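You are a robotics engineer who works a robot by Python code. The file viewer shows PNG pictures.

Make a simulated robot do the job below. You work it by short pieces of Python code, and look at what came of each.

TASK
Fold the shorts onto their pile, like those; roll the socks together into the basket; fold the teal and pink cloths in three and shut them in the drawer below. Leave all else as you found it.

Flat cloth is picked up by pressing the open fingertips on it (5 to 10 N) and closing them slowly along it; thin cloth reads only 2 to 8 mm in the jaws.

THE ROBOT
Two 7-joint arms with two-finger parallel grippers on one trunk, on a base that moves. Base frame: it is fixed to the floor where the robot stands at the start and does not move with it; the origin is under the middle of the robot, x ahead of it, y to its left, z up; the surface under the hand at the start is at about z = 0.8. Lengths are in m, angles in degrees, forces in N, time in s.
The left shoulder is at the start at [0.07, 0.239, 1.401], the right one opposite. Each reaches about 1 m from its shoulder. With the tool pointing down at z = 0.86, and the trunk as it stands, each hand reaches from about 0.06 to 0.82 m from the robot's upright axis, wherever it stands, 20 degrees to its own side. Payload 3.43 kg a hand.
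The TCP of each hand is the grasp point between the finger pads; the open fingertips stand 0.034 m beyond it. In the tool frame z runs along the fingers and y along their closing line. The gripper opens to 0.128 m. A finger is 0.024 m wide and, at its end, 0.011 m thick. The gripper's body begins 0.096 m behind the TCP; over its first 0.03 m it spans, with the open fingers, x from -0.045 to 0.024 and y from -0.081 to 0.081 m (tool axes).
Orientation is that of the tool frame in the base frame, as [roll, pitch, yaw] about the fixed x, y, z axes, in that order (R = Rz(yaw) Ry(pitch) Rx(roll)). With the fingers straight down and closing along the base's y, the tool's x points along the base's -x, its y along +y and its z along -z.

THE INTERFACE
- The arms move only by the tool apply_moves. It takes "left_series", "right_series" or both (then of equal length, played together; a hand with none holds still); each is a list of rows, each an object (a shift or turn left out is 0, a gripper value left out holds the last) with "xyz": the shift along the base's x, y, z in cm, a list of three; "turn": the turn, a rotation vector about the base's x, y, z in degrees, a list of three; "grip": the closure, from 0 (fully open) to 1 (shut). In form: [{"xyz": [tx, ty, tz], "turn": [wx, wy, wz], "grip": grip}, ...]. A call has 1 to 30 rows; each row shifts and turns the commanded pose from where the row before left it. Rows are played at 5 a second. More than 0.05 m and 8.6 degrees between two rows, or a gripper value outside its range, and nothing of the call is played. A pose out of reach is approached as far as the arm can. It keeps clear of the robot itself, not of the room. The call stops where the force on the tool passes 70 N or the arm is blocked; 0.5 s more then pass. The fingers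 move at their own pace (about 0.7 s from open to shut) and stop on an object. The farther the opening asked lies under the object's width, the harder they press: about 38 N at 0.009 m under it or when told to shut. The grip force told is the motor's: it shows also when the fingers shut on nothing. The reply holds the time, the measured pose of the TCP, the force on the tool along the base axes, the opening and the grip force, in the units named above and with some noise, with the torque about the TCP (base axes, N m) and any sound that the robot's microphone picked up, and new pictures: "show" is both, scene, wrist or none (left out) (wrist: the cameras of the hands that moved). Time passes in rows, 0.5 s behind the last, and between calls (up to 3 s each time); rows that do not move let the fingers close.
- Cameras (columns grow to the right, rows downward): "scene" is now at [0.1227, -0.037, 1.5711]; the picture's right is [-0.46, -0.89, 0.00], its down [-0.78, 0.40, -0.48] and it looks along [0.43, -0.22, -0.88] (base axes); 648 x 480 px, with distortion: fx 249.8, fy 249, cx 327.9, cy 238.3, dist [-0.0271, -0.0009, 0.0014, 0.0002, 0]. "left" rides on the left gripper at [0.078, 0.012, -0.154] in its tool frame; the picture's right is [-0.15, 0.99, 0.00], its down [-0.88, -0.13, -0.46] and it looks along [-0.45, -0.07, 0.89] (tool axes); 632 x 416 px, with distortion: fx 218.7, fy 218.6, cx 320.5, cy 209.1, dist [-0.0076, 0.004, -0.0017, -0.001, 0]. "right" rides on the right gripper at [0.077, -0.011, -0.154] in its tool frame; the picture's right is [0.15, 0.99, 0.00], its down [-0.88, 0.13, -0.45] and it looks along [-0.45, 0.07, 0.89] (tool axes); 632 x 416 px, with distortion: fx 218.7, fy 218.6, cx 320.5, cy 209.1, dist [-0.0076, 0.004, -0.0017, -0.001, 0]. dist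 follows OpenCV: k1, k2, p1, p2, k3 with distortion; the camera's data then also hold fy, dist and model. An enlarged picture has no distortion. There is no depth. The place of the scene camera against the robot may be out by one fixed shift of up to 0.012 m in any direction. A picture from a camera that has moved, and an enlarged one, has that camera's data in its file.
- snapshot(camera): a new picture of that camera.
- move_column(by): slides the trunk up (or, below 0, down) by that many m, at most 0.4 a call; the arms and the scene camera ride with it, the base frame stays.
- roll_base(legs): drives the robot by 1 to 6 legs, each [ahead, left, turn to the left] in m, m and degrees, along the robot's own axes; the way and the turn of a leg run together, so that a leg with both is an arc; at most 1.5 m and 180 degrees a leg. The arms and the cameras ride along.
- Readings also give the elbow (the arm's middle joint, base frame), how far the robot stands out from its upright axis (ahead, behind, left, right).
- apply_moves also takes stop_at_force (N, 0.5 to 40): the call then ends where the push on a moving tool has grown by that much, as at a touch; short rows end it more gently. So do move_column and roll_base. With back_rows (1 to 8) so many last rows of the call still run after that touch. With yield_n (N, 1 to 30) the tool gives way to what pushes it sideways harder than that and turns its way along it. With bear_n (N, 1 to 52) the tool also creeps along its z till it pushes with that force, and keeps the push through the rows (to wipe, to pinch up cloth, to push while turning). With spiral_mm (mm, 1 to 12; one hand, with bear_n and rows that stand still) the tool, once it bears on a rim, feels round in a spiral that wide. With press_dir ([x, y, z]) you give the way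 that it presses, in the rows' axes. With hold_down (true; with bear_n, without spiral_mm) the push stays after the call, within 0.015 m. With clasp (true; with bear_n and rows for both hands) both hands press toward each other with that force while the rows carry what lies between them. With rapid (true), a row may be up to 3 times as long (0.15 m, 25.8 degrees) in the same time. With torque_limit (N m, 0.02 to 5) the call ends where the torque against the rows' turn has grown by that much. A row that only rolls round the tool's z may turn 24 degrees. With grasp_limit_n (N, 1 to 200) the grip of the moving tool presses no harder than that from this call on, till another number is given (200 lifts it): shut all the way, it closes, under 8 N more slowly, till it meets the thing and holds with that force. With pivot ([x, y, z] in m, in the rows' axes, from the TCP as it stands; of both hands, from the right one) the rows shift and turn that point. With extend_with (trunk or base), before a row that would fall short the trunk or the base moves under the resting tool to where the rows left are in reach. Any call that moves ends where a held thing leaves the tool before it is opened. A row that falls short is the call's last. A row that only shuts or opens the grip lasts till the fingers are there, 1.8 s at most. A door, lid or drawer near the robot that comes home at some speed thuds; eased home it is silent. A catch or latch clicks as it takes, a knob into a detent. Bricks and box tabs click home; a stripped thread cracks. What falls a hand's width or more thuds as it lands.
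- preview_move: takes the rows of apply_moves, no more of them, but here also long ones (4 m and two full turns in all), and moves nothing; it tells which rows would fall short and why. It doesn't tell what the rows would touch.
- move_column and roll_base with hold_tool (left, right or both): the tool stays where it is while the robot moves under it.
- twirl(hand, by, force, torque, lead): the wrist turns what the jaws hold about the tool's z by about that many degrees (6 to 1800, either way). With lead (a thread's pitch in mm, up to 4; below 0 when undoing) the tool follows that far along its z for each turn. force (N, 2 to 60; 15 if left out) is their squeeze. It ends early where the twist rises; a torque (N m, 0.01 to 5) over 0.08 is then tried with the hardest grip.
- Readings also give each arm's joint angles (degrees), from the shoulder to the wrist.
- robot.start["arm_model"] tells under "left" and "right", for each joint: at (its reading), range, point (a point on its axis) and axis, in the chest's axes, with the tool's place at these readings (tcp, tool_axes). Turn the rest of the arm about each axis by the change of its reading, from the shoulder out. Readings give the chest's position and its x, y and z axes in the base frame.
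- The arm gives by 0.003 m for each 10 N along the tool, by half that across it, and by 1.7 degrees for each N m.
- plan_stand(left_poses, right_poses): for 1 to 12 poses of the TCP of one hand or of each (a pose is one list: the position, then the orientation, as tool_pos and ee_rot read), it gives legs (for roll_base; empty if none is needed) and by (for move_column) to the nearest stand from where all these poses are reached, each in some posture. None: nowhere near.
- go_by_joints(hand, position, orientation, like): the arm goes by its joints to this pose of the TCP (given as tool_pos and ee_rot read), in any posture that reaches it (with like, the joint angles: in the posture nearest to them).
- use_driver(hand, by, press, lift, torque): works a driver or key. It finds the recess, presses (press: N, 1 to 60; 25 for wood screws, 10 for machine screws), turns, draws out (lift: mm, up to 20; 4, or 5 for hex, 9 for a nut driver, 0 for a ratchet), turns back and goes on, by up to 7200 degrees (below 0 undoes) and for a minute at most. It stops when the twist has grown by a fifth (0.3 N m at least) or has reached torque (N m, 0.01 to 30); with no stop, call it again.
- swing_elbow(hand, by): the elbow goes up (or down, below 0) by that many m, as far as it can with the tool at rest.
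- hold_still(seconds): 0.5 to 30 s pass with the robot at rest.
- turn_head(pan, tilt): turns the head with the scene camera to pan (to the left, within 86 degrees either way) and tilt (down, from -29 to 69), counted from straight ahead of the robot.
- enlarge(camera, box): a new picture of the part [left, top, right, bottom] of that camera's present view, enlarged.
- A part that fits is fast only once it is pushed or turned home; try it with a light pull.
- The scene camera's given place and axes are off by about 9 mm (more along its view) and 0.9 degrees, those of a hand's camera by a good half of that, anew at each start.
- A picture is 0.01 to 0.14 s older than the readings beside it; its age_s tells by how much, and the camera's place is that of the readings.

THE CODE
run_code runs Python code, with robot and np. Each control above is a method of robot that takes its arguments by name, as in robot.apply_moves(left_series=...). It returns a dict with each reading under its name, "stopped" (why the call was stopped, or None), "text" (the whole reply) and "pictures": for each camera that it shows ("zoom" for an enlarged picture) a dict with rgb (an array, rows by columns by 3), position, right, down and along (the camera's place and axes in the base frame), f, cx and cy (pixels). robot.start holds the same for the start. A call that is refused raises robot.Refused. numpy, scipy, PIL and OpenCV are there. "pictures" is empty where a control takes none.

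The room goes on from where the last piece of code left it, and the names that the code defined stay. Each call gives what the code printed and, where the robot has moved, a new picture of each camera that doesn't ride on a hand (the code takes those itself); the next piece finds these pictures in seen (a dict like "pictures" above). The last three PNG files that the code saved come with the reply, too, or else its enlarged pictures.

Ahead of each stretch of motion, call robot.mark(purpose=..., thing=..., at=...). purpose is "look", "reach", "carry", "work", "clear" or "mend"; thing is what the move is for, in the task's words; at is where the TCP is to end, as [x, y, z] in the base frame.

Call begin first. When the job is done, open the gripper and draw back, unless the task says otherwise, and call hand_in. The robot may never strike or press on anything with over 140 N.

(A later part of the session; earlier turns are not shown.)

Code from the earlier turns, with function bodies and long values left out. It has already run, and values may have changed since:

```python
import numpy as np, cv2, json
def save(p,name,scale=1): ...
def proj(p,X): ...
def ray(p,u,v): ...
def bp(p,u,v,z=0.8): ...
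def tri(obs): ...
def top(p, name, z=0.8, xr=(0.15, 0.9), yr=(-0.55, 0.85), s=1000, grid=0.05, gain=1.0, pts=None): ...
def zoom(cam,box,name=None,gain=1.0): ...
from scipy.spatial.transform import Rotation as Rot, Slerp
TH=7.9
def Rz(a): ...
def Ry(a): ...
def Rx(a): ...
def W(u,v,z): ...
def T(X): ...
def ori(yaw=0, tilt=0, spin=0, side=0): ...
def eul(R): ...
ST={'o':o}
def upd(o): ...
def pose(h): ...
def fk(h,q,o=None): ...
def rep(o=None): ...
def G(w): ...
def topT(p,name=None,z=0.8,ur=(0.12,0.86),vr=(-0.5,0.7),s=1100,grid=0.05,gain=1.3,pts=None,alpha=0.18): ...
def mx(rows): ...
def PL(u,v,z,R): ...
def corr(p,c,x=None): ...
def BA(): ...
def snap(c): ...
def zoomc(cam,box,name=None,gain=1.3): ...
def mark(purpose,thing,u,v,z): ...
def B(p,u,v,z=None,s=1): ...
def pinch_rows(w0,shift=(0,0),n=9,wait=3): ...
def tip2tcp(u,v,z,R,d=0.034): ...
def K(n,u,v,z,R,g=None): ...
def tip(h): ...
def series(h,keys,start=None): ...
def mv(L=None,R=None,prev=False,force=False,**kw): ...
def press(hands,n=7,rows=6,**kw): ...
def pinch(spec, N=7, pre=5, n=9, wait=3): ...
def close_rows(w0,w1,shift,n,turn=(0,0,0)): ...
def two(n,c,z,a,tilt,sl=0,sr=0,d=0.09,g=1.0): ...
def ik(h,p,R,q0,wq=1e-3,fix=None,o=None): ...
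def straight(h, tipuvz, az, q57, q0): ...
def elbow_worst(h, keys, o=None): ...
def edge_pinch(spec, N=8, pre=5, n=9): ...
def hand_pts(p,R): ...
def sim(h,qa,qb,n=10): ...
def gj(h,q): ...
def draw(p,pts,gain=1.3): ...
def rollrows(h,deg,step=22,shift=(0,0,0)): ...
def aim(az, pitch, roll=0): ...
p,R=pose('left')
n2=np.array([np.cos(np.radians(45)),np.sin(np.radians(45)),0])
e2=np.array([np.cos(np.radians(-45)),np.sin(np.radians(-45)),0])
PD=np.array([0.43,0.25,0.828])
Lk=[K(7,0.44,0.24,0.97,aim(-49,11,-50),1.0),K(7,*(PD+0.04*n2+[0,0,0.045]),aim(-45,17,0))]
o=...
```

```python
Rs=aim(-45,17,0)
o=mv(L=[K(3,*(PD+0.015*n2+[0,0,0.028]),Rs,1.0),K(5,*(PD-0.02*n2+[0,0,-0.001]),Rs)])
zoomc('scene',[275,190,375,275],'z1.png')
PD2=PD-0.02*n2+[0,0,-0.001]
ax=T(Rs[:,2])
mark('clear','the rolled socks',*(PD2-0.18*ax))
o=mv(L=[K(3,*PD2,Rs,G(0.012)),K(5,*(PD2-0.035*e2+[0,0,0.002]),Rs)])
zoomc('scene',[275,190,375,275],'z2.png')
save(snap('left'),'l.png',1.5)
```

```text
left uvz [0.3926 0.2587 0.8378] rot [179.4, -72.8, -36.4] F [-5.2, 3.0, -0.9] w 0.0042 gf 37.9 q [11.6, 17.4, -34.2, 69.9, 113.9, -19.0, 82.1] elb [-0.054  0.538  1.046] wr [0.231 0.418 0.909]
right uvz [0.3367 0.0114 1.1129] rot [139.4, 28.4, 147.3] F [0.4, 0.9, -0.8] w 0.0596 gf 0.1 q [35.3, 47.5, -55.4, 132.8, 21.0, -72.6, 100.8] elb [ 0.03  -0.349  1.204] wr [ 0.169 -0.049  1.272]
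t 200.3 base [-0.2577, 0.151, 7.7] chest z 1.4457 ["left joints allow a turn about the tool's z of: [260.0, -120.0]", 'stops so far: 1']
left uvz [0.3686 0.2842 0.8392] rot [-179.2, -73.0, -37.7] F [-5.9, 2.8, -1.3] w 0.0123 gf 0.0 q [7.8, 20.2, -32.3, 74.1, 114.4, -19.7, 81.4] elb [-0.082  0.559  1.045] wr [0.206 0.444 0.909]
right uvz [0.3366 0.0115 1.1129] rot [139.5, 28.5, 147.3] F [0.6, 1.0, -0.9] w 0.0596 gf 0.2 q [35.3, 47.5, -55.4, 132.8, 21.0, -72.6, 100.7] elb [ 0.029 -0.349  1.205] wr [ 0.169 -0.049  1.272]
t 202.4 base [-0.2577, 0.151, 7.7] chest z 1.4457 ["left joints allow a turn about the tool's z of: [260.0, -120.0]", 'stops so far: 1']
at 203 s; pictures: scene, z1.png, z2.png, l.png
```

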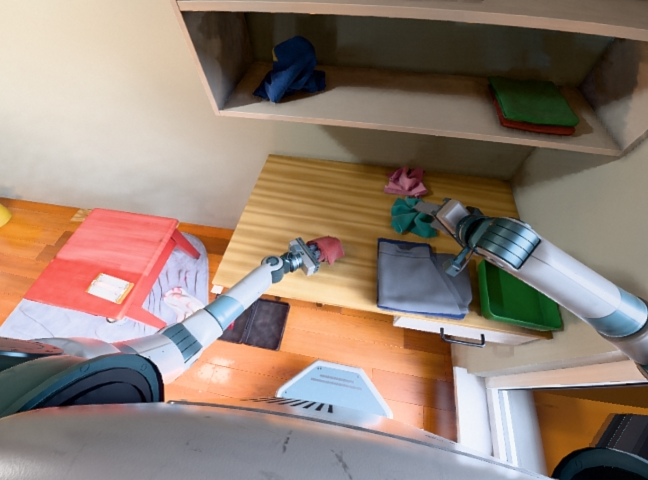

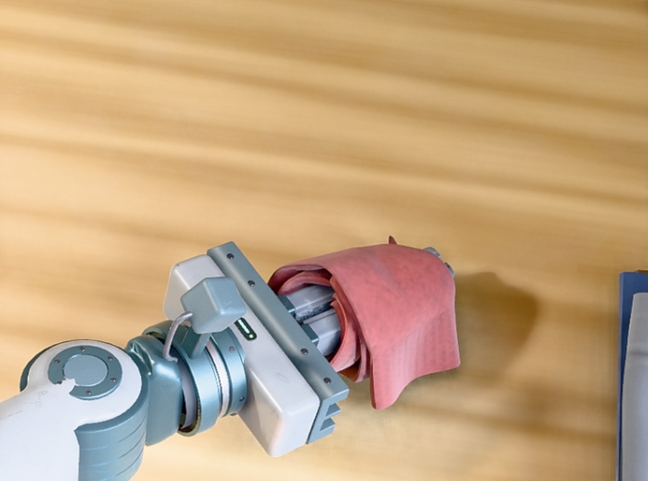

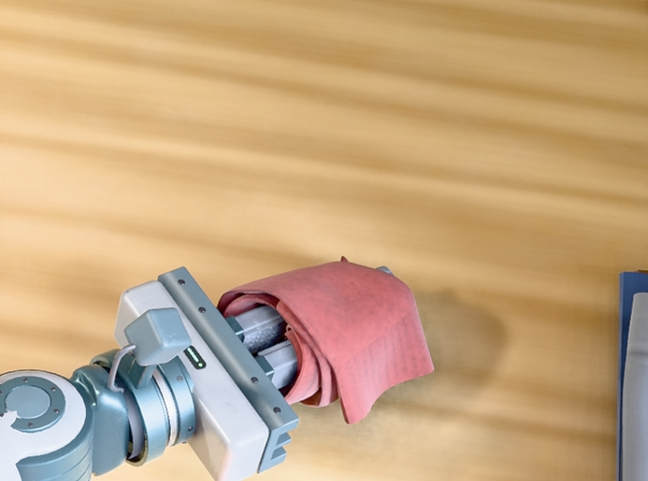

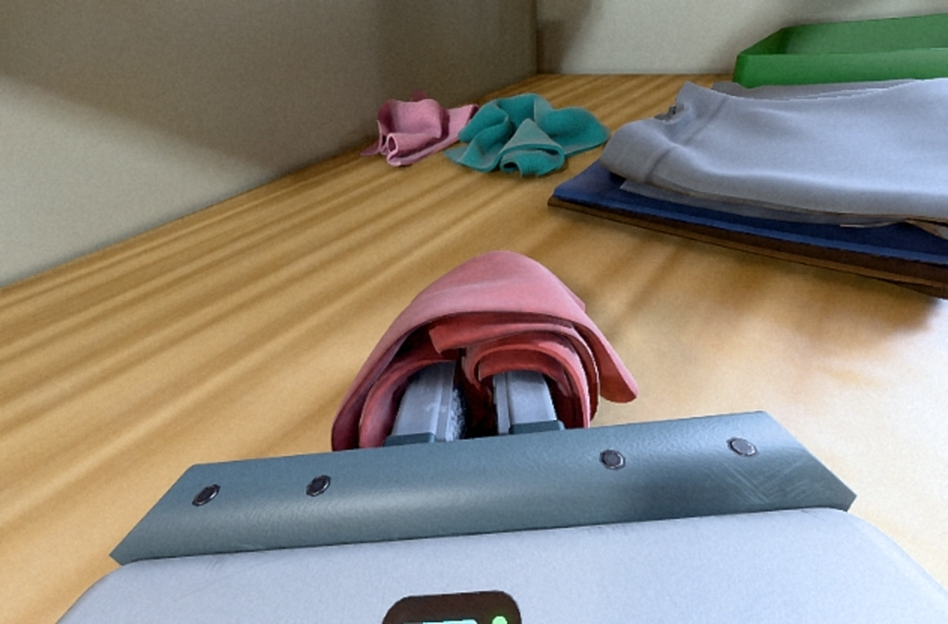

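```python
Zs=zoomc('scene',[295,222,355,275],None);Zl=zoomc('left',[210,150,440,310],None)
pL,RL=pose('left')
def toolpt(x,y,z): return T(pL+RL@np.array([x,y,z]))
pts=[toolpt(0.012,0,0.034-d) for d in (0,0.07,0.09,0.11,0.13)]+[toolpt(0.022,0,0.034-d) for d in (0.07,0.09,0.11)]
save(draw(Zs,pts),'z1.png',1.5);save(draw(Zl,pts),'z2.png',1.5)
print(tip('left'))
```

```text
[0.3917 0.2613 0.8293]
at 203 s; pictures: z1.png, z2.png
```

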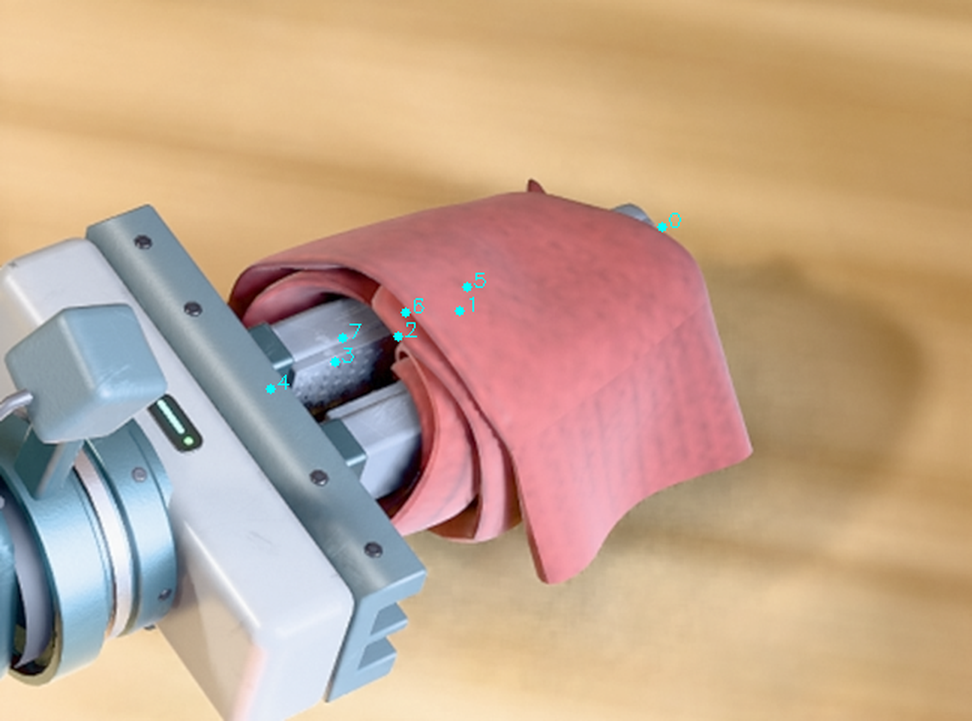

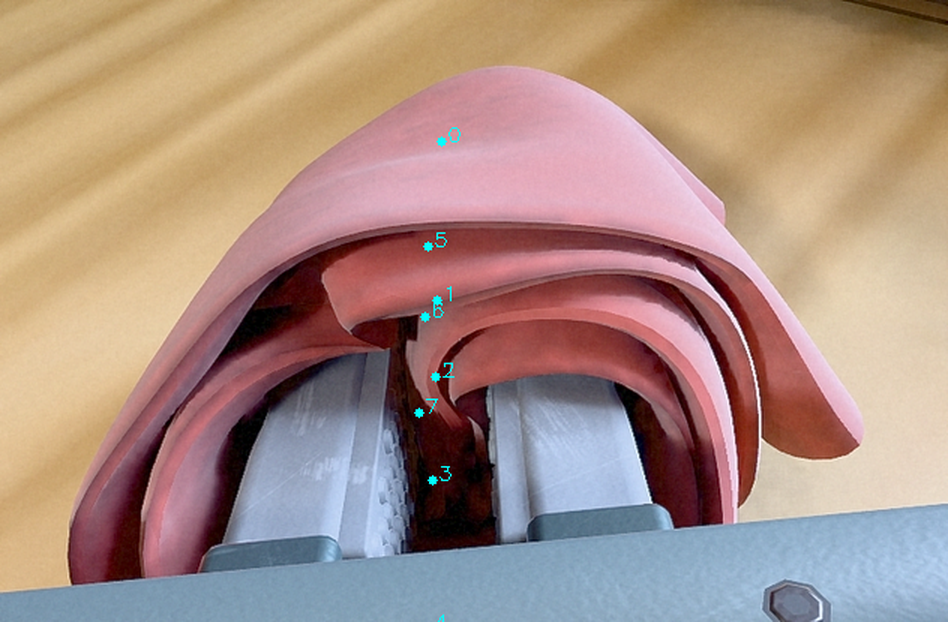

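```python
Rst=ori(-45,-17,spin=0)
print(np.round(T(Rst.T),2))
s0=toolpt(0.0165,0,0.034-0.1045);s1=toolpt(0.075,0,0.034-0.1035)
mark('work','hold the rolled socks back while the left fingers slide out',*(s0+[0,0,0.033]))
Rk=[K(10,*(s1+[0.01,-0.02,0.02]),Rst,G(0.010)),K(3,*s1,Rst)]
ok=mv(R=Rk+[K(5,*s0,Rst)],prev=True)
if ok:
    o=mv(R=Rk)
    pR,RR_=pose('right');print('rel',np.round(RL.T@(pR+0.034*RR_[:,2]-pL),4))
    save(np.hstack([snap('left')['rgb'],snap('right')['rgb']]),'r.png',1.2)
```

```text
[[-0.68  0.68  0.29]
 [ 0.71  0.71  0.  ]
 [-0.21  0.21 -0.96]]
18 {'right_series': (3.88, 6.06)} every row is in reach
left uvz [0.3684 0.2849 0.8386] rot [-179.4, -73.1, -37.5] F [-4.8, 2.6, -1.8] w 0.0123 gf 0.0 q [7.7, 20.1, -32.2, 74.1, 114.4, -19.7, 81.2] elb [-0.081  0.56   1.045] wr [0.206 0.444 0.908]
right uvz [0.3437 0.3082 0.9638] rot [-179.9, -17.0, 142.6] F [0.6, 0.2, 0.0] w 0.0101 gf 0.1 q [49.2, -3.4, -58.4, 64.7, 55.6, -93.5, 99.6] elb [0.17  0.003 1.181] wr [0.39  0.26  1.192]
t 206.3 base [-0.2577, 0.151, 7.7] chest z 1.4461 ["right joints allow a turn about the tool's z of: [80.0, -270.0]", 'stops so far: 1']
rel [ 0.0751  0.0001 -0.0694]
at 206 s; pictures: scene, r.png
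```

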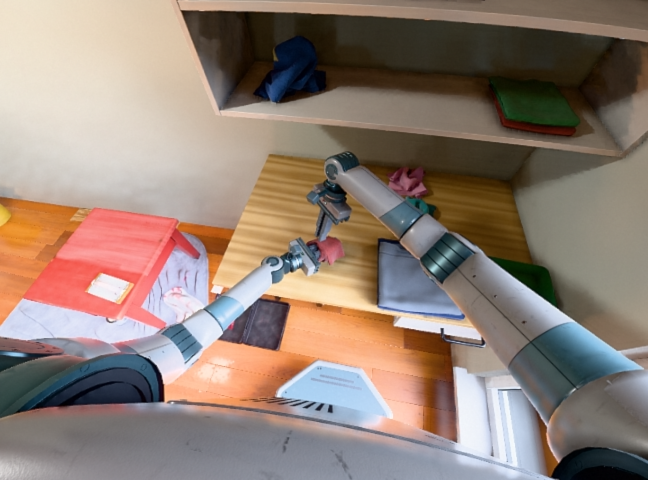

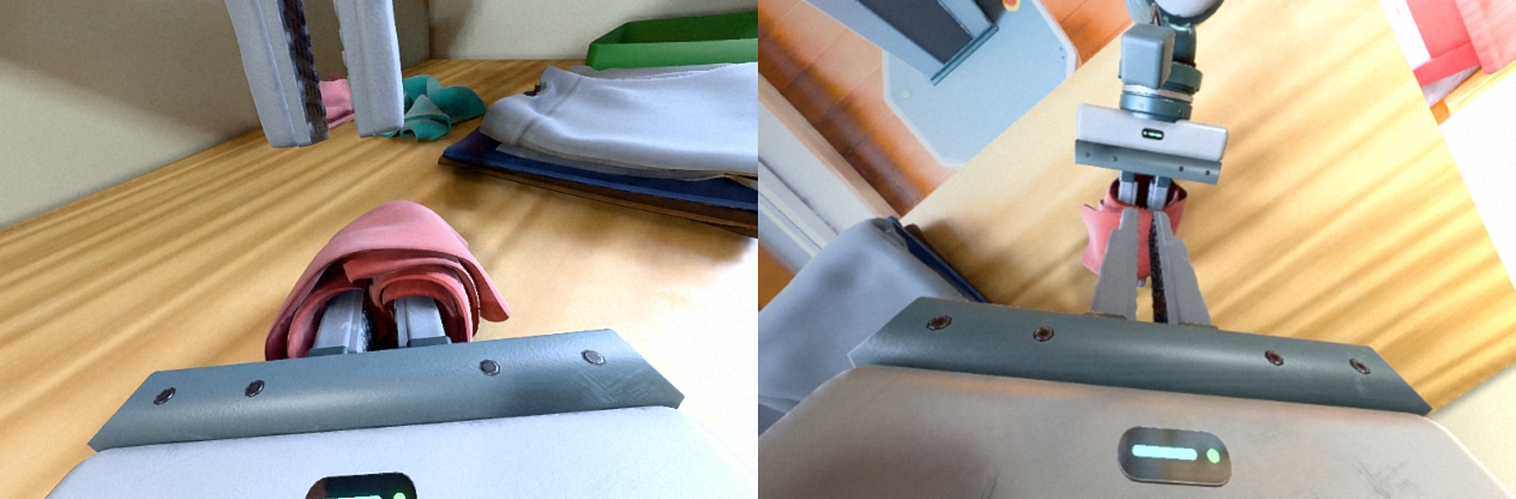

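```python
s0=toolpt(0.0165,0,0.034-0.1055)
o=mv(R=[K(6,*s0,Rst)],stop_at_force=5)
pR,RR_=pose('right');print('rel',np.round(RL.T@(pR+0.034*RR_[:,2]-pL),4))
zoomc('scene',[285,205,375,285],'z1.png')
if not o['stopped']:
    tL=tip('left');tR=tip('right')
    o=mv(L=[K(7,*(tL-0.055*e2),Rs)],R=[K(7,*(tR+[0,0,-0.055*0.306]),Rst)])
    zoomc('scene',[275,205,365,285],'z2.png')
    save(np.hstack([snap('left')['rgb'],snap('right')['rgb']]),'r.png',1.2)
```

```text
left uvz [0.3681 0.2852 0.838 ] rot [-179.3, -73.2, -37.7] F [-5.3, 3.6, -3.7] w 0.0123 gf 0.1 q [7.6, 20.0, -31.9, 74.0, 114.5, -20.0, 80.8] elb [-0.082  0.559  1.044] wr [0.205 0.445 0.908]
right uvz [0.3311 0.3223 0.9101] rot [-179.8, -17.1, 143.1] F [0.3, -0.5, 2.9] w 0.0101 gf 0.1 q [46.4, -6.0, -59.9, 57.8, 53.1, -87.8, 96.0] elb [0.154 0.023 1.167] wr [0.378 0.275 1.138]
t 209.1 base [-0.2577, 0.151, 7.7] chest z 1.4461 ["right joints allow a turn about the tool's z of: [80.0, -270.0]", 'stops so far: 1']
rel [ 0.0182 -0.0007 -0.0719]
left uvz [0.3295 0.3237 0.8376] rot [-179.1, -73.0, -37.9] F [-3.7, 1.2, -6.1] w 0.0123 gf 0.0 q [1.8, 23.6, -28.4, 79.1, 116.0, -21.8, 79.3] elb [-0.123  0.586  1.048] wr [0.167 0.483 0.908]
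right uvz [0.331  0.3237 0.8942] rot [179.7, -17.1, 142.9] F [-0.6, 1.9, 4.9] w 0.0098 gf 0.0 q [45.7, -6.6, -60.0, 55.4, 52.4, -85.6, 94.7] elb [0.15  0.028 1.163] wr [0.377 0.275 1.122]
t 211.0 base [-0.2577, 0.151, 7.7] chest z 1.4461 ["left joints allow a turn about the tool's z of: [260.0, -120.0]", "right joints allow a turn about the tool's z of: [80.0, -270.0]", 'stops so far: 1']
at 211 s; pictures: scene, z1.png, z2.png, r.png
```

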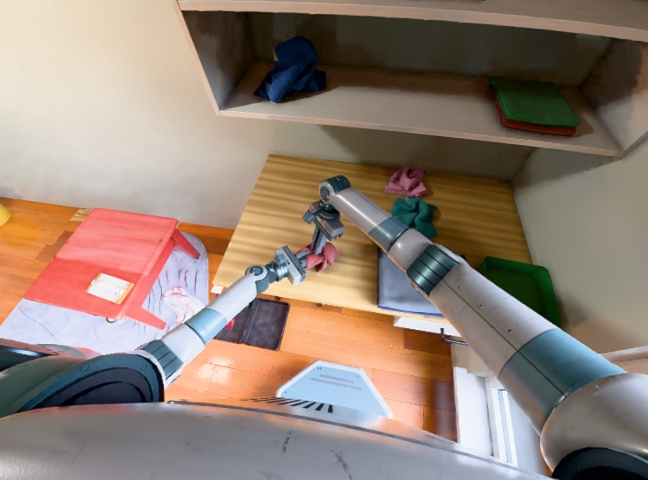

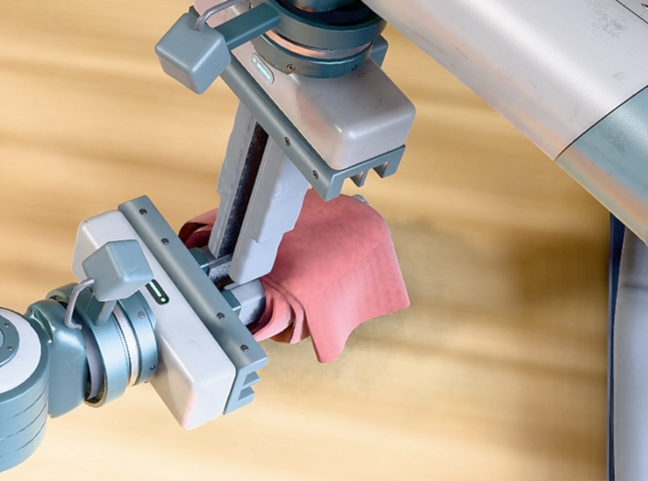

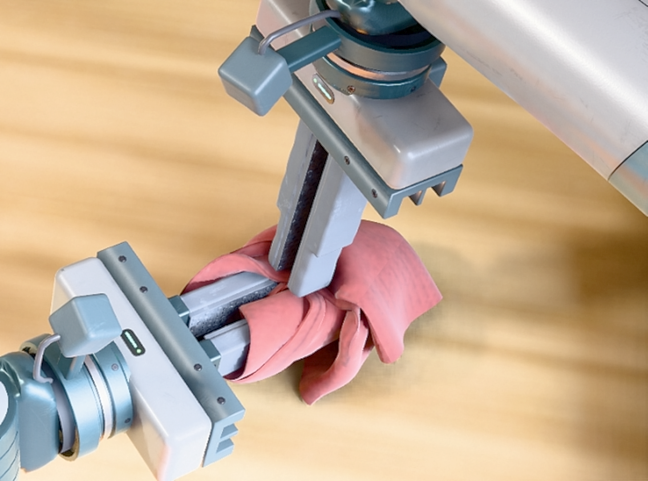

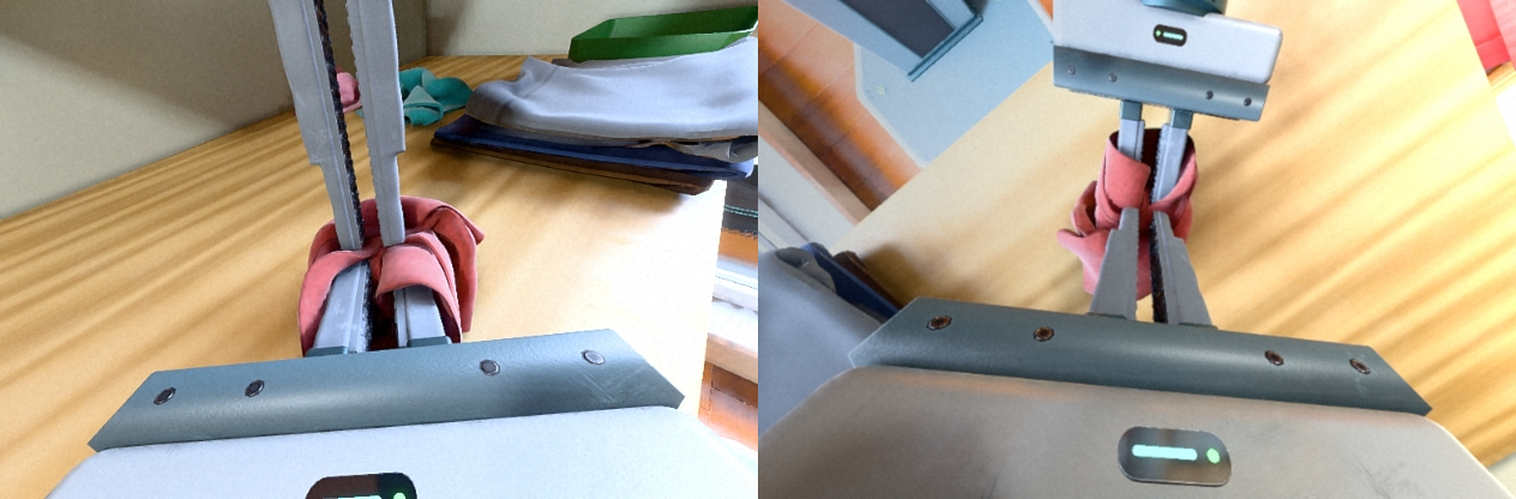

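```python
mark('mend','the rolled socks, whose inner turn sticks on the fingers',0.37,0.29,0.97)
tR=tip('right')
o=mv(R=[K(3,*(tR+[0.006,-0.006,0.03]),Rst),K(4,*(tR+[0.02,-0.06,0.09]),ori(-45,-10,spin=10),G(0.07))])
Zs=zoomc('scene',[280,222,355,290],'z1.png')
Zr=zoomc('right',[250,60,450,240],'z2.png')
Zl=zoomc('left',[200,130,450,310],'z3.png')
```

```text
left uvz [0.3292 0.3241 0.8384] rot [-179.4, -73.1, -37.6] F [-5.6, 2.6, -1.9] w 0.0123 gf 0.1 q [1.7, 23.6, -28.2, 79.1, 116.1, -22.0, 79.2] elb [-0.123  0.586  1.049] wr [0.167 0.484 0.908]
right uvz [0.3487 0.2649 0.9828] rot [178.3, -9.7, 153.1] F [0.2, 0.3, 0.3] w 0.0697 gf 0.0 q [50.4, 1.9, -61.5, 74.3, 53.7, -96.9, 94.3] elb [ 0.177 -0.035  1.186] wr [0.374 0.237 1.217]
t 213.3 base [-0.2577, 0.151, 7.7] chest z 1.4468 ["right joints allow a turn about the tool's z of: [100.0, -270.0]", 'stops so far: 1']
at 213 s; pictures: scene, z1.png, z2.png, z3.png
```

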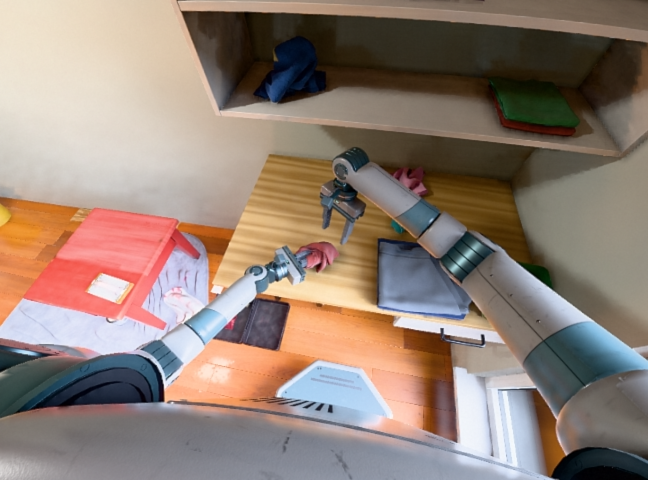

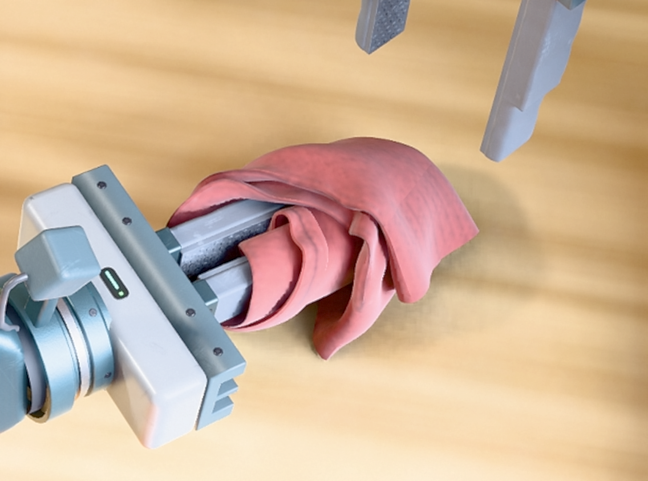

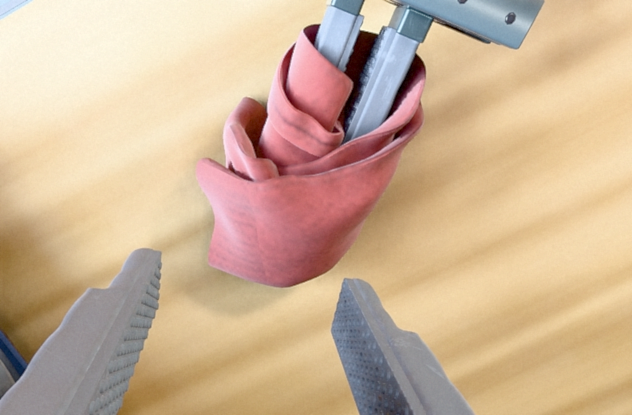

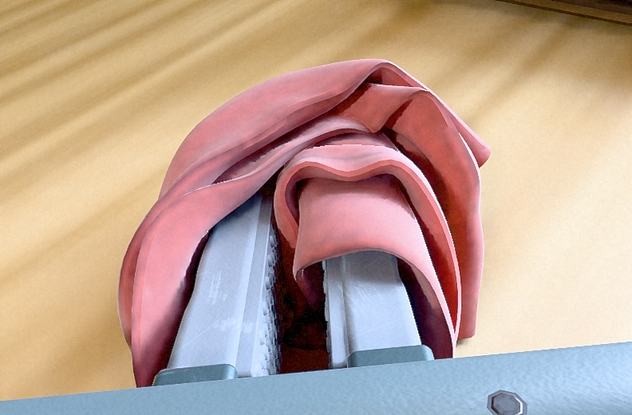

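```python
mark('mend','unwind the socks to grip them less deep',0.40,0.2,1.12)
tL=tip('left')
Rk=[K(4,0.35,0.17,1.0,ori(-20,5,spin=-12),G(0.06)),K(6,0.37,0.02,1.10,ori(10,30,spin=-55))]
Lk=[K(4,*tL,Rs,1.0),K(6,*(tL+[0.03,-0.02,0.06]),aim(-46,14,0))]
print(elbow_worst('right',Rk))
o=mv(L=Lk,R=Rk)
q5,e,A,c=straight('left',np.array([0.42,0.20,1.05]),-52,(-5,-5),[30,34,-57,102])
sim('left',o['left_joint angles'],q5,5)
o=gj('left',q5)
zoomc('scene',[290,160,420,280],'z1.png')
```

```text
[(0.57, [0.23, -0.14, 1.31], [0.33, 0.18, 1.27]), (0.42, [0.15, -0.33, 1.36], [0.24, -0.0, 1.34])]
left uvz [0.3594 0.3043 0.8968] rot [178.9, -75.8, -37.4] F [-6.2, 2.6, -2.0] w 0.005 gf 9.1 q [7.3, 27.8, -35.2, 84.9, 114.9, -17.2, 88.6] elb [-0.088  0.611  1.065] wr [0.199 0.47  0.956]
right uvz [0.3524 0.0173 1.1295] rot [154.7, 16.6, 139.0] F [-0.1, 0.9, -0.2] w 0.0596 gf 0.1 q [50.2, 39.6, -58.6, 125.8, 40.0, -94.4, 113.2] elb [ 0.114 -0.303  1.237] wr [ 0.233 -0.002  1.336]
t 216.7 base [-0.2577, 0.151, 7.7] chest z 1.446 ["left joints allow a turn about the tool's z of: [270.0, -120.0]", "right joints allow a turn about the tool's z of: [100.0, -340.0]", 'stops so far: 1']
0.0 tip [0.38  0.281 0.89 ] zmin 0.879 umax 0.409 elb [-0.09  0.61  1.06] wr [0.2  0.47 0.96]
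0.2 tip [0.398 0.269 0.902] zmin 0.854 umax 0.424 elb [-0.06  0.62  1.08] wr [0.22 0.45 0.98]
0.4 tip [0.418 0.26  0.929] zmin 0.887 umax 0.425 elb [-0.03  0.63  1.09] wr [0.23 0.44 1.01]
0.6 tip [0.433 0.247 0.969] zmin 0.932 umax 0.451 elb [-0.01  0.64  1.11] wr [0.24 0.43 1.04]
0.8 tip [0.435 0.226 1.013] zmin 0.947 umax 0.464 elb [0.01 0.65 1.12] wr [0.25 0.42 1.06]
1.0 tip [0.42 0.2  1.05] zmin 0.983 umax 0.441 elb [0.03 0.66 1.14] wr [0.25 0.41 1.08]
Traceback (most recent call last):
  File "code70", line 10, in <module>
    o=gj('left',q5)
  File "code55", line 4, in gj
    o=upd(robot.go_by_joints(hand=h,position=[float(a) for a in P[7]],orientation=eul(R),like=[float(a) for a in q]));rep(o);return o
          ~~~~~~~~~~~~~~~~~~^^^^^^^^^^^^^^^^^^^^^^^^^^^^^^^^^^^^^^^^^^^^^^^^^^^^^^^^^^^^^^^^^^^^^^^^^^^^^^^^^^^^^^^^
Refused: it found no way there; nothing moved
at 217 s; pictures: scene
```

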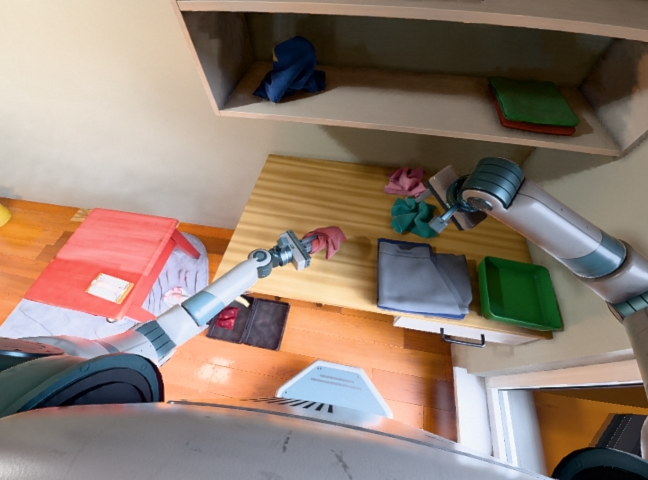

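```python
def gj_try(h,qs):
    for q in qs:
        try: return gj(h,q)
        except robot.Refused as ex: print('refused',np.round(q),ex)
    raise RuntimeError('no way')
def var(q,ds=(-2,2,-4,4)):
    return [np.array(q)+np.array([0,0,0,0,0,d,0]) for d in ds]
o=gj_try('left',var(q5))
zoomc('scene',[290,160,420,280],'z1.png')
q6_,e,A,c=straight('left',np.array([0.42,0.17,1.125]),-53,(-160,-164),[30,34,-57,102])
o=gj_try('left',var(q6_,(0,-1.5,1.5,-3,3)))
print(tip('left'))
Zs=zoomc('scene',[300,150,420,270],'z2.png')
save(np.hstack([snap('left')['rgb'],snap('right')['rgb']]),'r.png',1.2)
```

```text
refused [ 30.  36. -62.  98.  -5.  -2.  -5.] it found no way there; nothing moved
refused [ 30.  36. -62.  98.  -5.   2.  -5.] it found no way there; nothing moved
refused [ 30.  36. -62.  98.  -5.  -4.  -5.] it found no way there; nothing moved
refused [ 30.  36. -62.  98.  -5.   4.  -5.] it found no way there; nothing moved
Traceback (most recent call last):
  File "code71", line 9, in <module>
    o=gj_try('left',var(q5))
  File "code71", line 6, in gj_try
    raise RuntimeError('no way')
RuntimeError: no way
at 217 s; pictures: scene
```

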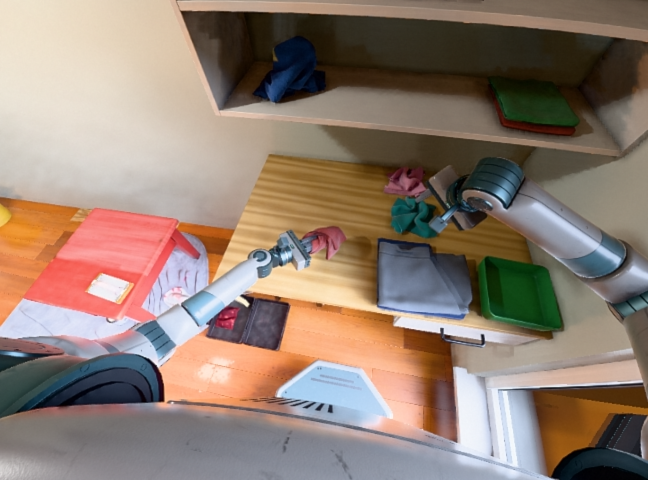

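```python
qq,e,A,c=straight('left',np.array([0.42,0.19,1.06]),-52,(80,80),[30,34,-57,102])
P,Rq=fk('left',qq)
Lk=[(9,T(P[7]),Rq,1.0)]
o=mv(L=Lk)
for deg in (200,340,480): print(deg,robot.preview_move(left_series=rollrows('left',deg,20))['text'])
```

```text
left uvz [0.3992 0.2165 1.0618] rot [-95.1, -26.9, -132.0] F [-6.1, 2.8, -1.9] w 0.005 gf 8.8 q [21.0, 30.1, -45.9, 98.5, 88.9, -10.7, 63.5] elb [-0.005  0.622  1.097] wr [0.252 0.404 1.082]
right uvz [0.3525 0.0173 1.1293] rot [154.7, 16.6, 139.0] F [0.0, 0.6, 0.0] w 0.0596 gf 0.1 q [50.2, 39.6, -58.6, 125.9, 40.0, -94.4, 113.3] elb [ 0.115 -0.303  1.237] wr [ 0.233 -0.002  1.336]
t 219.2 base [-0.2577, 0.151, 7.7] chest z 1.4461 ["left joints allow a turn about the tool's z of: [360.0, -110.0]", 'stops so far: 1']
200 every row is in reach
340 left hand would fall short: row 12, 13 (row 12: joint 7 at its end (1 is at the shoulder); short by 0.0 m and 3.0 degrees; another posture of the arm reaches the last pose; with extend_with the robot looks for a place from which the rows are in reach)
480 left hand would fall short: row 12, 13 (row 12: joint 7 at its end (1 is at the shoulder); short by 0.0 m and 3.0 degrees; another posture of the arm reaches the last pose; with extend_with the robot looks for a place from which the rows are in reach)
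at 220 s; pictures: scene
```

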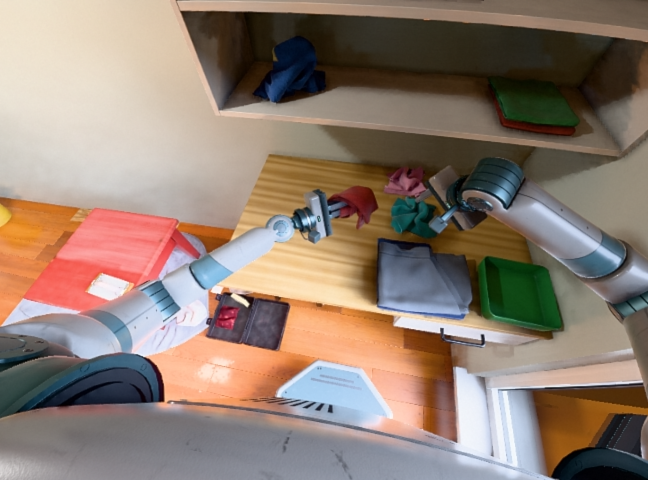

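```python
o=upd(robot.swing_elbow(hand='left',by=0.042));rep(o)
q=o['left_joint angles'];deg=q[4]+q[6]+322
rows=rollrows('left',deg,18)
pv=robot.preview_move(left_series=rows)['text'];print(deg,len(rows),pv)
```

```text
left uvz [0.3998 0.2166 1.0631] rot [-95.2, -27.0, -131.9] F [-6.4, 3.3, -1.7] w 0.005 gf 8.7 q [28.9, 35.1, -59.3, 98.7, 123.2, -0.4, 36.1] elb [0.028 0.651 1.133] wr [0.253 0.403 1.084]
right uvz [0.3527 0.0175 1.1292] rot [154.7, 16.6, 139.0] F [0.0, 0.4, -0.3] w 0.0596 gf 0.0 q [50.1, 39.6, -58.7, 125.8, 40.0, -94.4, 113.3] elb [ 0.114 -0.303  1.237] wr [ 0.233 -0.002  1.335]
t 221.3 base [-0.2577, 0.151, 7.7] chest z 1.4464 ['stops so far: 1']
481.3 27 left hand would fall short: row 14 (row 14: joint 7 at its end (1 is at the shoulder); short by 0.0 m and 10.0 degrees; another posture of the arm reaches the last pose; with extend_with the robot looks for a place from which the rows are in reach)
at 221 s; pictures: scene
```

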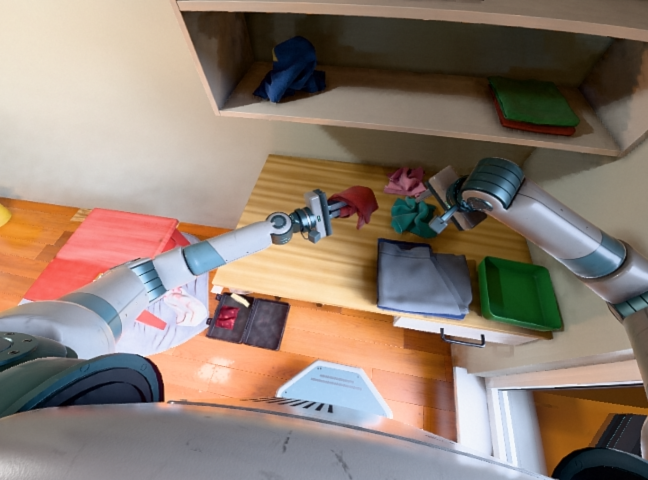

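```python
def roll_to(h,total,step=15,chunk=165):
    while True:
        q=ST['o'][h+'_joint angles'];rem=q[4]+q[6]-total
        if abs(rem)<6: return True
        deg=np.sign(rem)*min(abs(rem),chunk);rows=rollrows(h,deg,step)
        pv=robot.preview_move(**{h+'_series':rows})['text']
        if 'every row' not in pv: print('short',deg,pv);return False
        o=upd(robot.apply_moves(**{h+'_series':rows}));print(o[h+'_joint angles'],o['stopped'])
        if o['stopped']: return False
ok=roll_to('left',-5)
zoomc('scene',[290,160,420,280],'z1.png')
rep()
print(robot.preview_move(left_series=rollrows('left',160,15))['text'])
```

```text
[22.2, 30.9, -47.8, 98.4, 89.8, -9.2, -100.6] None
left uvz [0.4    0.2164 1.0626] rot [96.3, 42.6, 50.0] F [-6.1, 3.3, -1.6] w 0.005 gf 9.0 q [22.2, 30.9, -47.8, 98.4, 89.8, -9.2, -100.6] elb [0.    0.627 1.103] wr [0.253 0.404 1.083]
right uvz [0.3523 0.0173 1.1294] rot [154.7, 16.6, 139.0] F [0.2, 0.5, -0.6] w 0.0596 gf 0.1 q [50.1, 39.6, -58.7, 125.8, 39.9, -94.3, 113.3] elb [ 0.114 -0.303  1.237] wr [ 0.233 -0.002  1.335]
t 224.2 base [-0.2577, 0.151, 7.7] chest z 1.4469 ["left joints allow a turn about the tool's z of: [330.0, -340.0]", 'stops so far: 1']
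every row is in reach
at 225 s; pictures: scene, z1.png
```

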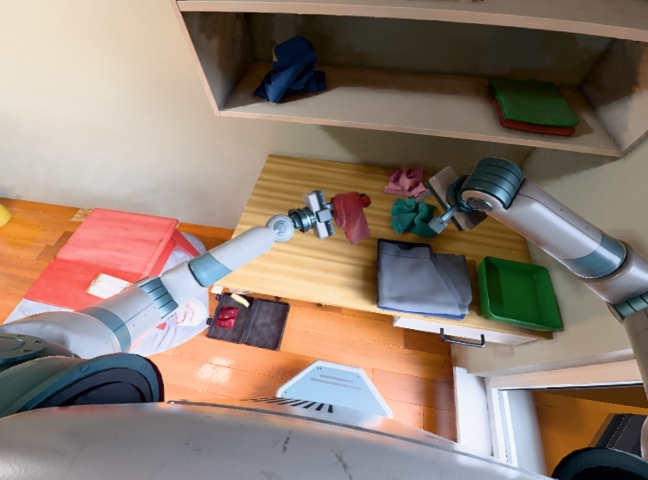

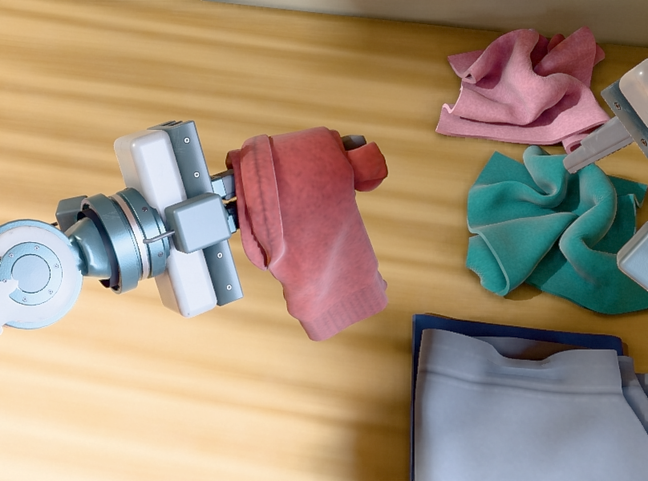

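```python
qa,e,A,c=straight('left',np.array([0.42,0.18,1.095]),-52.5,(-80,-85),[30,34,-57,102])
qb,e,A,c=straight('left',np.array([0.42,0.17,1.125]),-53,(-160,-164),[30,34,-57,102])
try:
    o=gj('left',qa)
except robot.Refused as ex:
    print('refused a');roll_to('left',-165)
try:
    o=gj('left',qb)
except robot.Refused as ex:
    print('refused b');roll_to('left',-322)
print(tip('left'))
Zs=zoomc('scene',[300,150,420,270],'z2.png')
save(np.hstack([snap('left')['rgb'],snap('right')['rgb']]),'r.png',1.2)
```

```text
left uvz [0.3994 0.2065 1.0957] rot [-93.5, -62.4, -131.2] F [-6.4, 3.2, -1.3] w 0.005 gf 9.1 q [30.3, 35.2, -59.8, 101.3, -62.4, -1.6, -101.9] elb [0.035 0.652 1.139] wr [0.252 0.394 1.104]
right uvz [0.3523 0.0173 1.1295] rot [154.7, 16.6, 139.0] F [-0.2, 0.4, -0.5] w 0.0596 gf 0.0 q [50.1, 39.6, -58.7, 125.8, 39.9, -94.3, 113.3] elb [ 0.114 -0.303  1.237] wr [ 0.233 -0.002  1.336]
t 233.3 base [-0.2577, 0.151, 7.7] chest z 1.4471 ['stops so far: 1']
refused b
[28.5, 34.3, -56.8, 101.7, -150.4, 1.8, -173.0] None
[0.4205 0.1805 1.0951]
at 237 s; pictures: scene, z2.png, r.png
```

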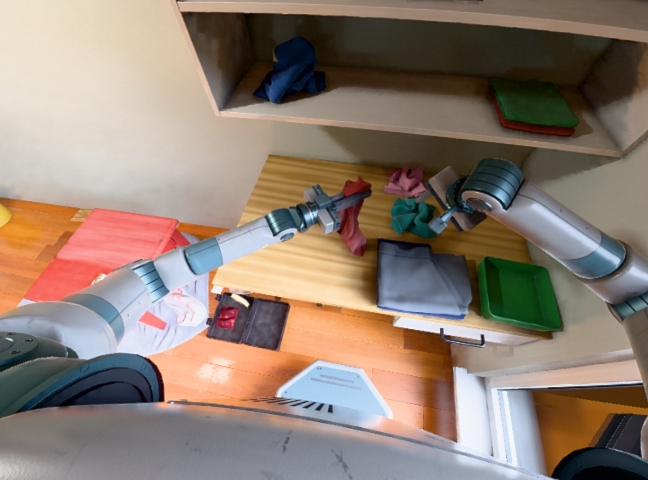

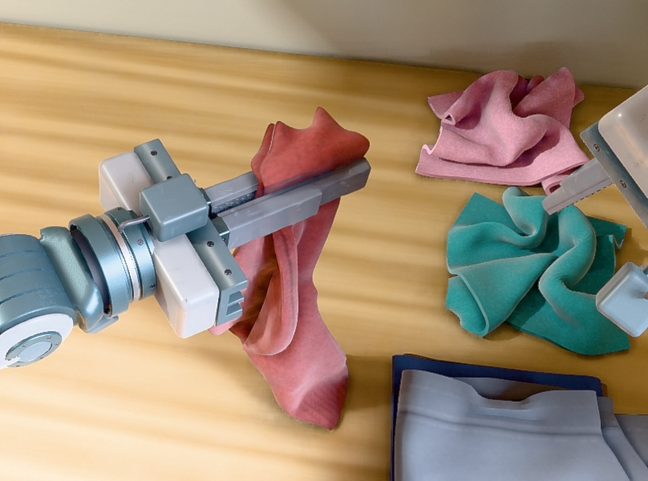

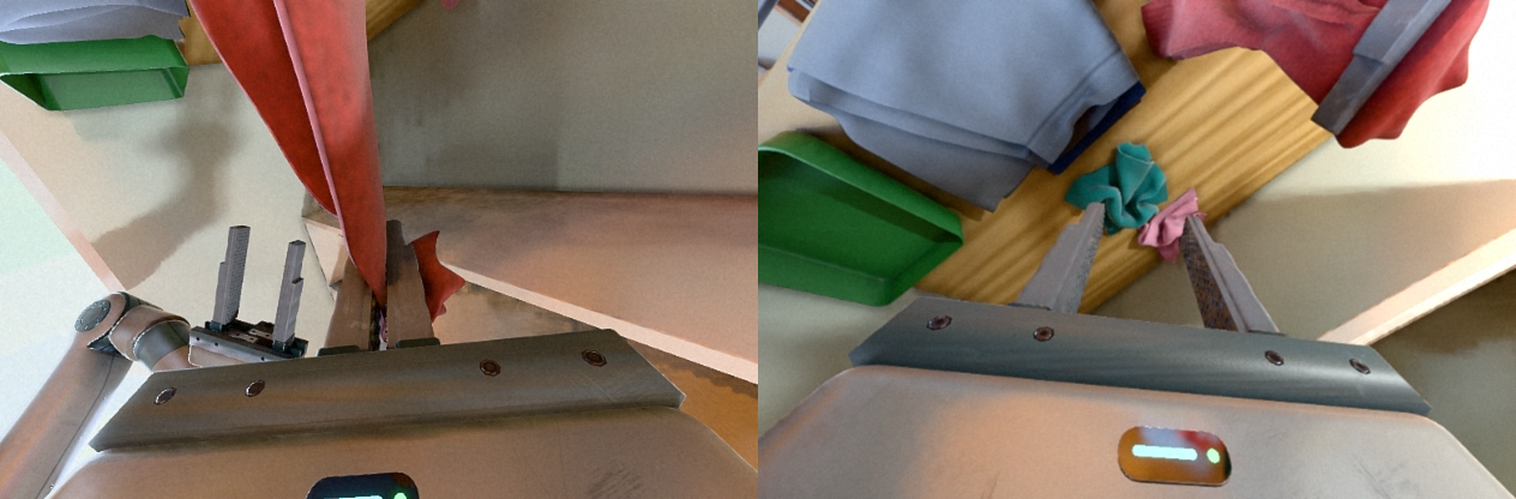

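```python
Zs=zoomc('scene',[335,165,385,210],'z1.png');Zr=zoomc('right',[450,0,632,135],'z2.png');Zl=zoomc('left',[270,160,420,290],'z3.png')
pL,RL=pose('left');tL=tip('left');print(tL,np.round(T(RL.T),2))
```

```text
[0.4205 0.1805 1.0951] [[ 0.05  0.09 -0.99]
 [ 0.79  0.61  0.09]
 [ 0.62 -0.79 -0.04]]
at 237 s; pictures: z1.png, z2.png, z3.png
```

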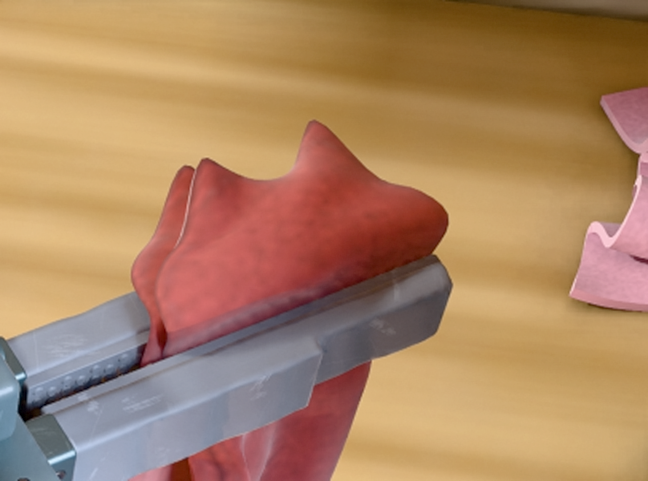

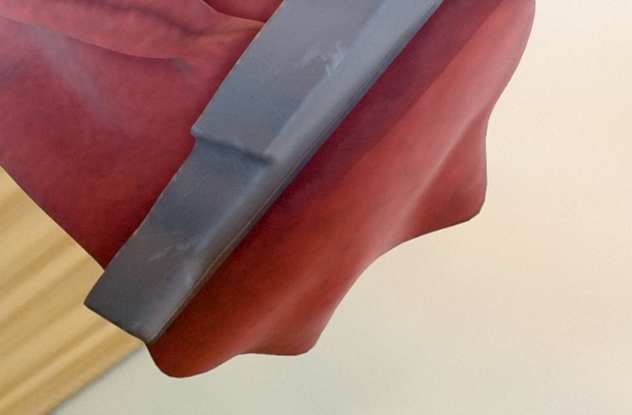

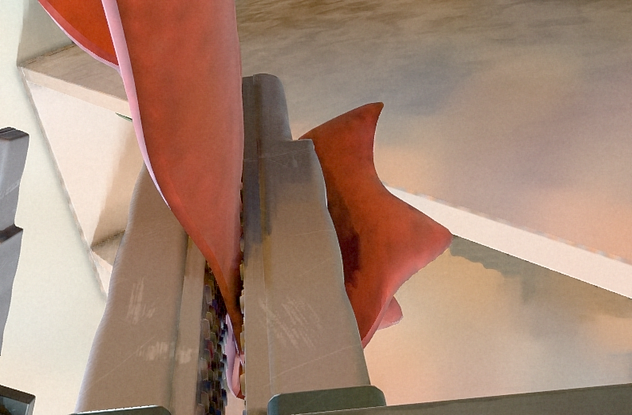

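```python
def intool(X): return np.round(RL.T@(X-pL)-[0,0,0.034],4)
for nm,ob in {'B tip1':[(Zs,314,121),(Zr,303,354)],'B tip2':[(Zs,205,158),(Zr,480,215)],'B corner':[(Zs,447,215),(Zr,175,377)],'fingertip':[(Zs,436,256),(Zr,148,343)]}.items():
    X,r_=tri(ob);print(nm,intool(X),r_)
for uv in [(381,103),(452,238),(402,318)]:
    d=RL.T@ray(Zl,*uv);c=RL.T@(Zl['position']-pL)-[0,0,0.034]
    print(uv,[np.round(c+d*(x-c[0])/d[0],3) for x in (0.0,-0.015,-0.03)])
```

```text
B tip1 [-0.0292  0.0321 -0.0168] [array([ 3.3, -5.8]), array([-0.6, -6. ])]
B tip2 [-0.0391  0.0265 -0.0554] [array([ 3.3, -7. ]), array([-1. , -8.3])]
B corner [-0.029  -0.0098 -0.0013] [array([ 3.9, -6.8]), array([-1. , -7.1])]
fingertip [-0.018  -0.0137 -0.0047] [array([ 2.7, -5.4]), array([-1.1, -5.4])]
(381, 103) [array([0.   , 0.041, 0.001]), array([-0.015,  0.047,  0.034]), array([-0.03 ,  0.053,  0.068])]
(452, 238) [array([ 0.   ,  0.042, -0.069]), array([-0.015,  0.048, -0.048]), array([-0.03 ,  0.054, -0.027])]
(402, 318) [array([ 0.   ,  0.028, -0.091]), array([-0.015,  0.031, -0.074]), array([-0.03 ,  0.034, -0.057])]
at 237 s; pictures: none, as the robot has not moved
```

```python
def toolpt(x,y,z): return T(pL+RL@np.array([x,y,z+0.034]))
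Rg=ori(38,4,spin=-90)
g0=toolpt(-0.019,0.021,-0.022)
mark('mend','hold the toes of the socks for the new grip',*(g0+[0,0,0.034]))
Rk=[K(8,*(g0+[0,-0.01,0.06]),Rg,G(0.072)),K(4,*g0,Rg)]
print(elbow_worst('right',Rk))
o=mv(R=Rk)
Zs=zoomc('scene',[320,130,420,220],'z1.png');zoomc('right',[220,100,440,290],'z2.png');zoomc('left',[270,160,420,290],'z3.png')
```

```text
[(0.62, [0.26, -0.12, 1.45], [0.41, 0.19, 1.45]), (0.63, [0.26, -0.11, 1.4], [0.41, 0.2, 1.39])]
left uvz [0.3992 0.2079 1.0959] rot [108.7, 84.2, 64.6] F [-5.6, 2.8, -1.3] w 0.005 gf 8.9 q [28.2, 34.2, -56.5, 101.9, -150.6, 1.8, -173.2] elb [0.028 0.647 1.129] wr [0.251 0.394 1.106]
right uvz [0.4204 0.2077 1.1506] rot [176.1, 0.4, 135.9] F [-0.1, -0.2, 0.4] w 0.0717 gf 0.1 q [74.7, 10.7, -75.1, 82.5, 70.7, -96.1, 120.0] elb [ 0.251 -0.098  1.343] wr [0.403 0.2   1.389]
t 240.6 base [-0.2576, 0.151, 7.7] chest z 1.4474 ["right joints allow a turn about the tool's z of: [60.0, -290.0]", 'stops so far: 1']
at 241 s; pictures: scene, z1.png, z2.png, z3.png
```

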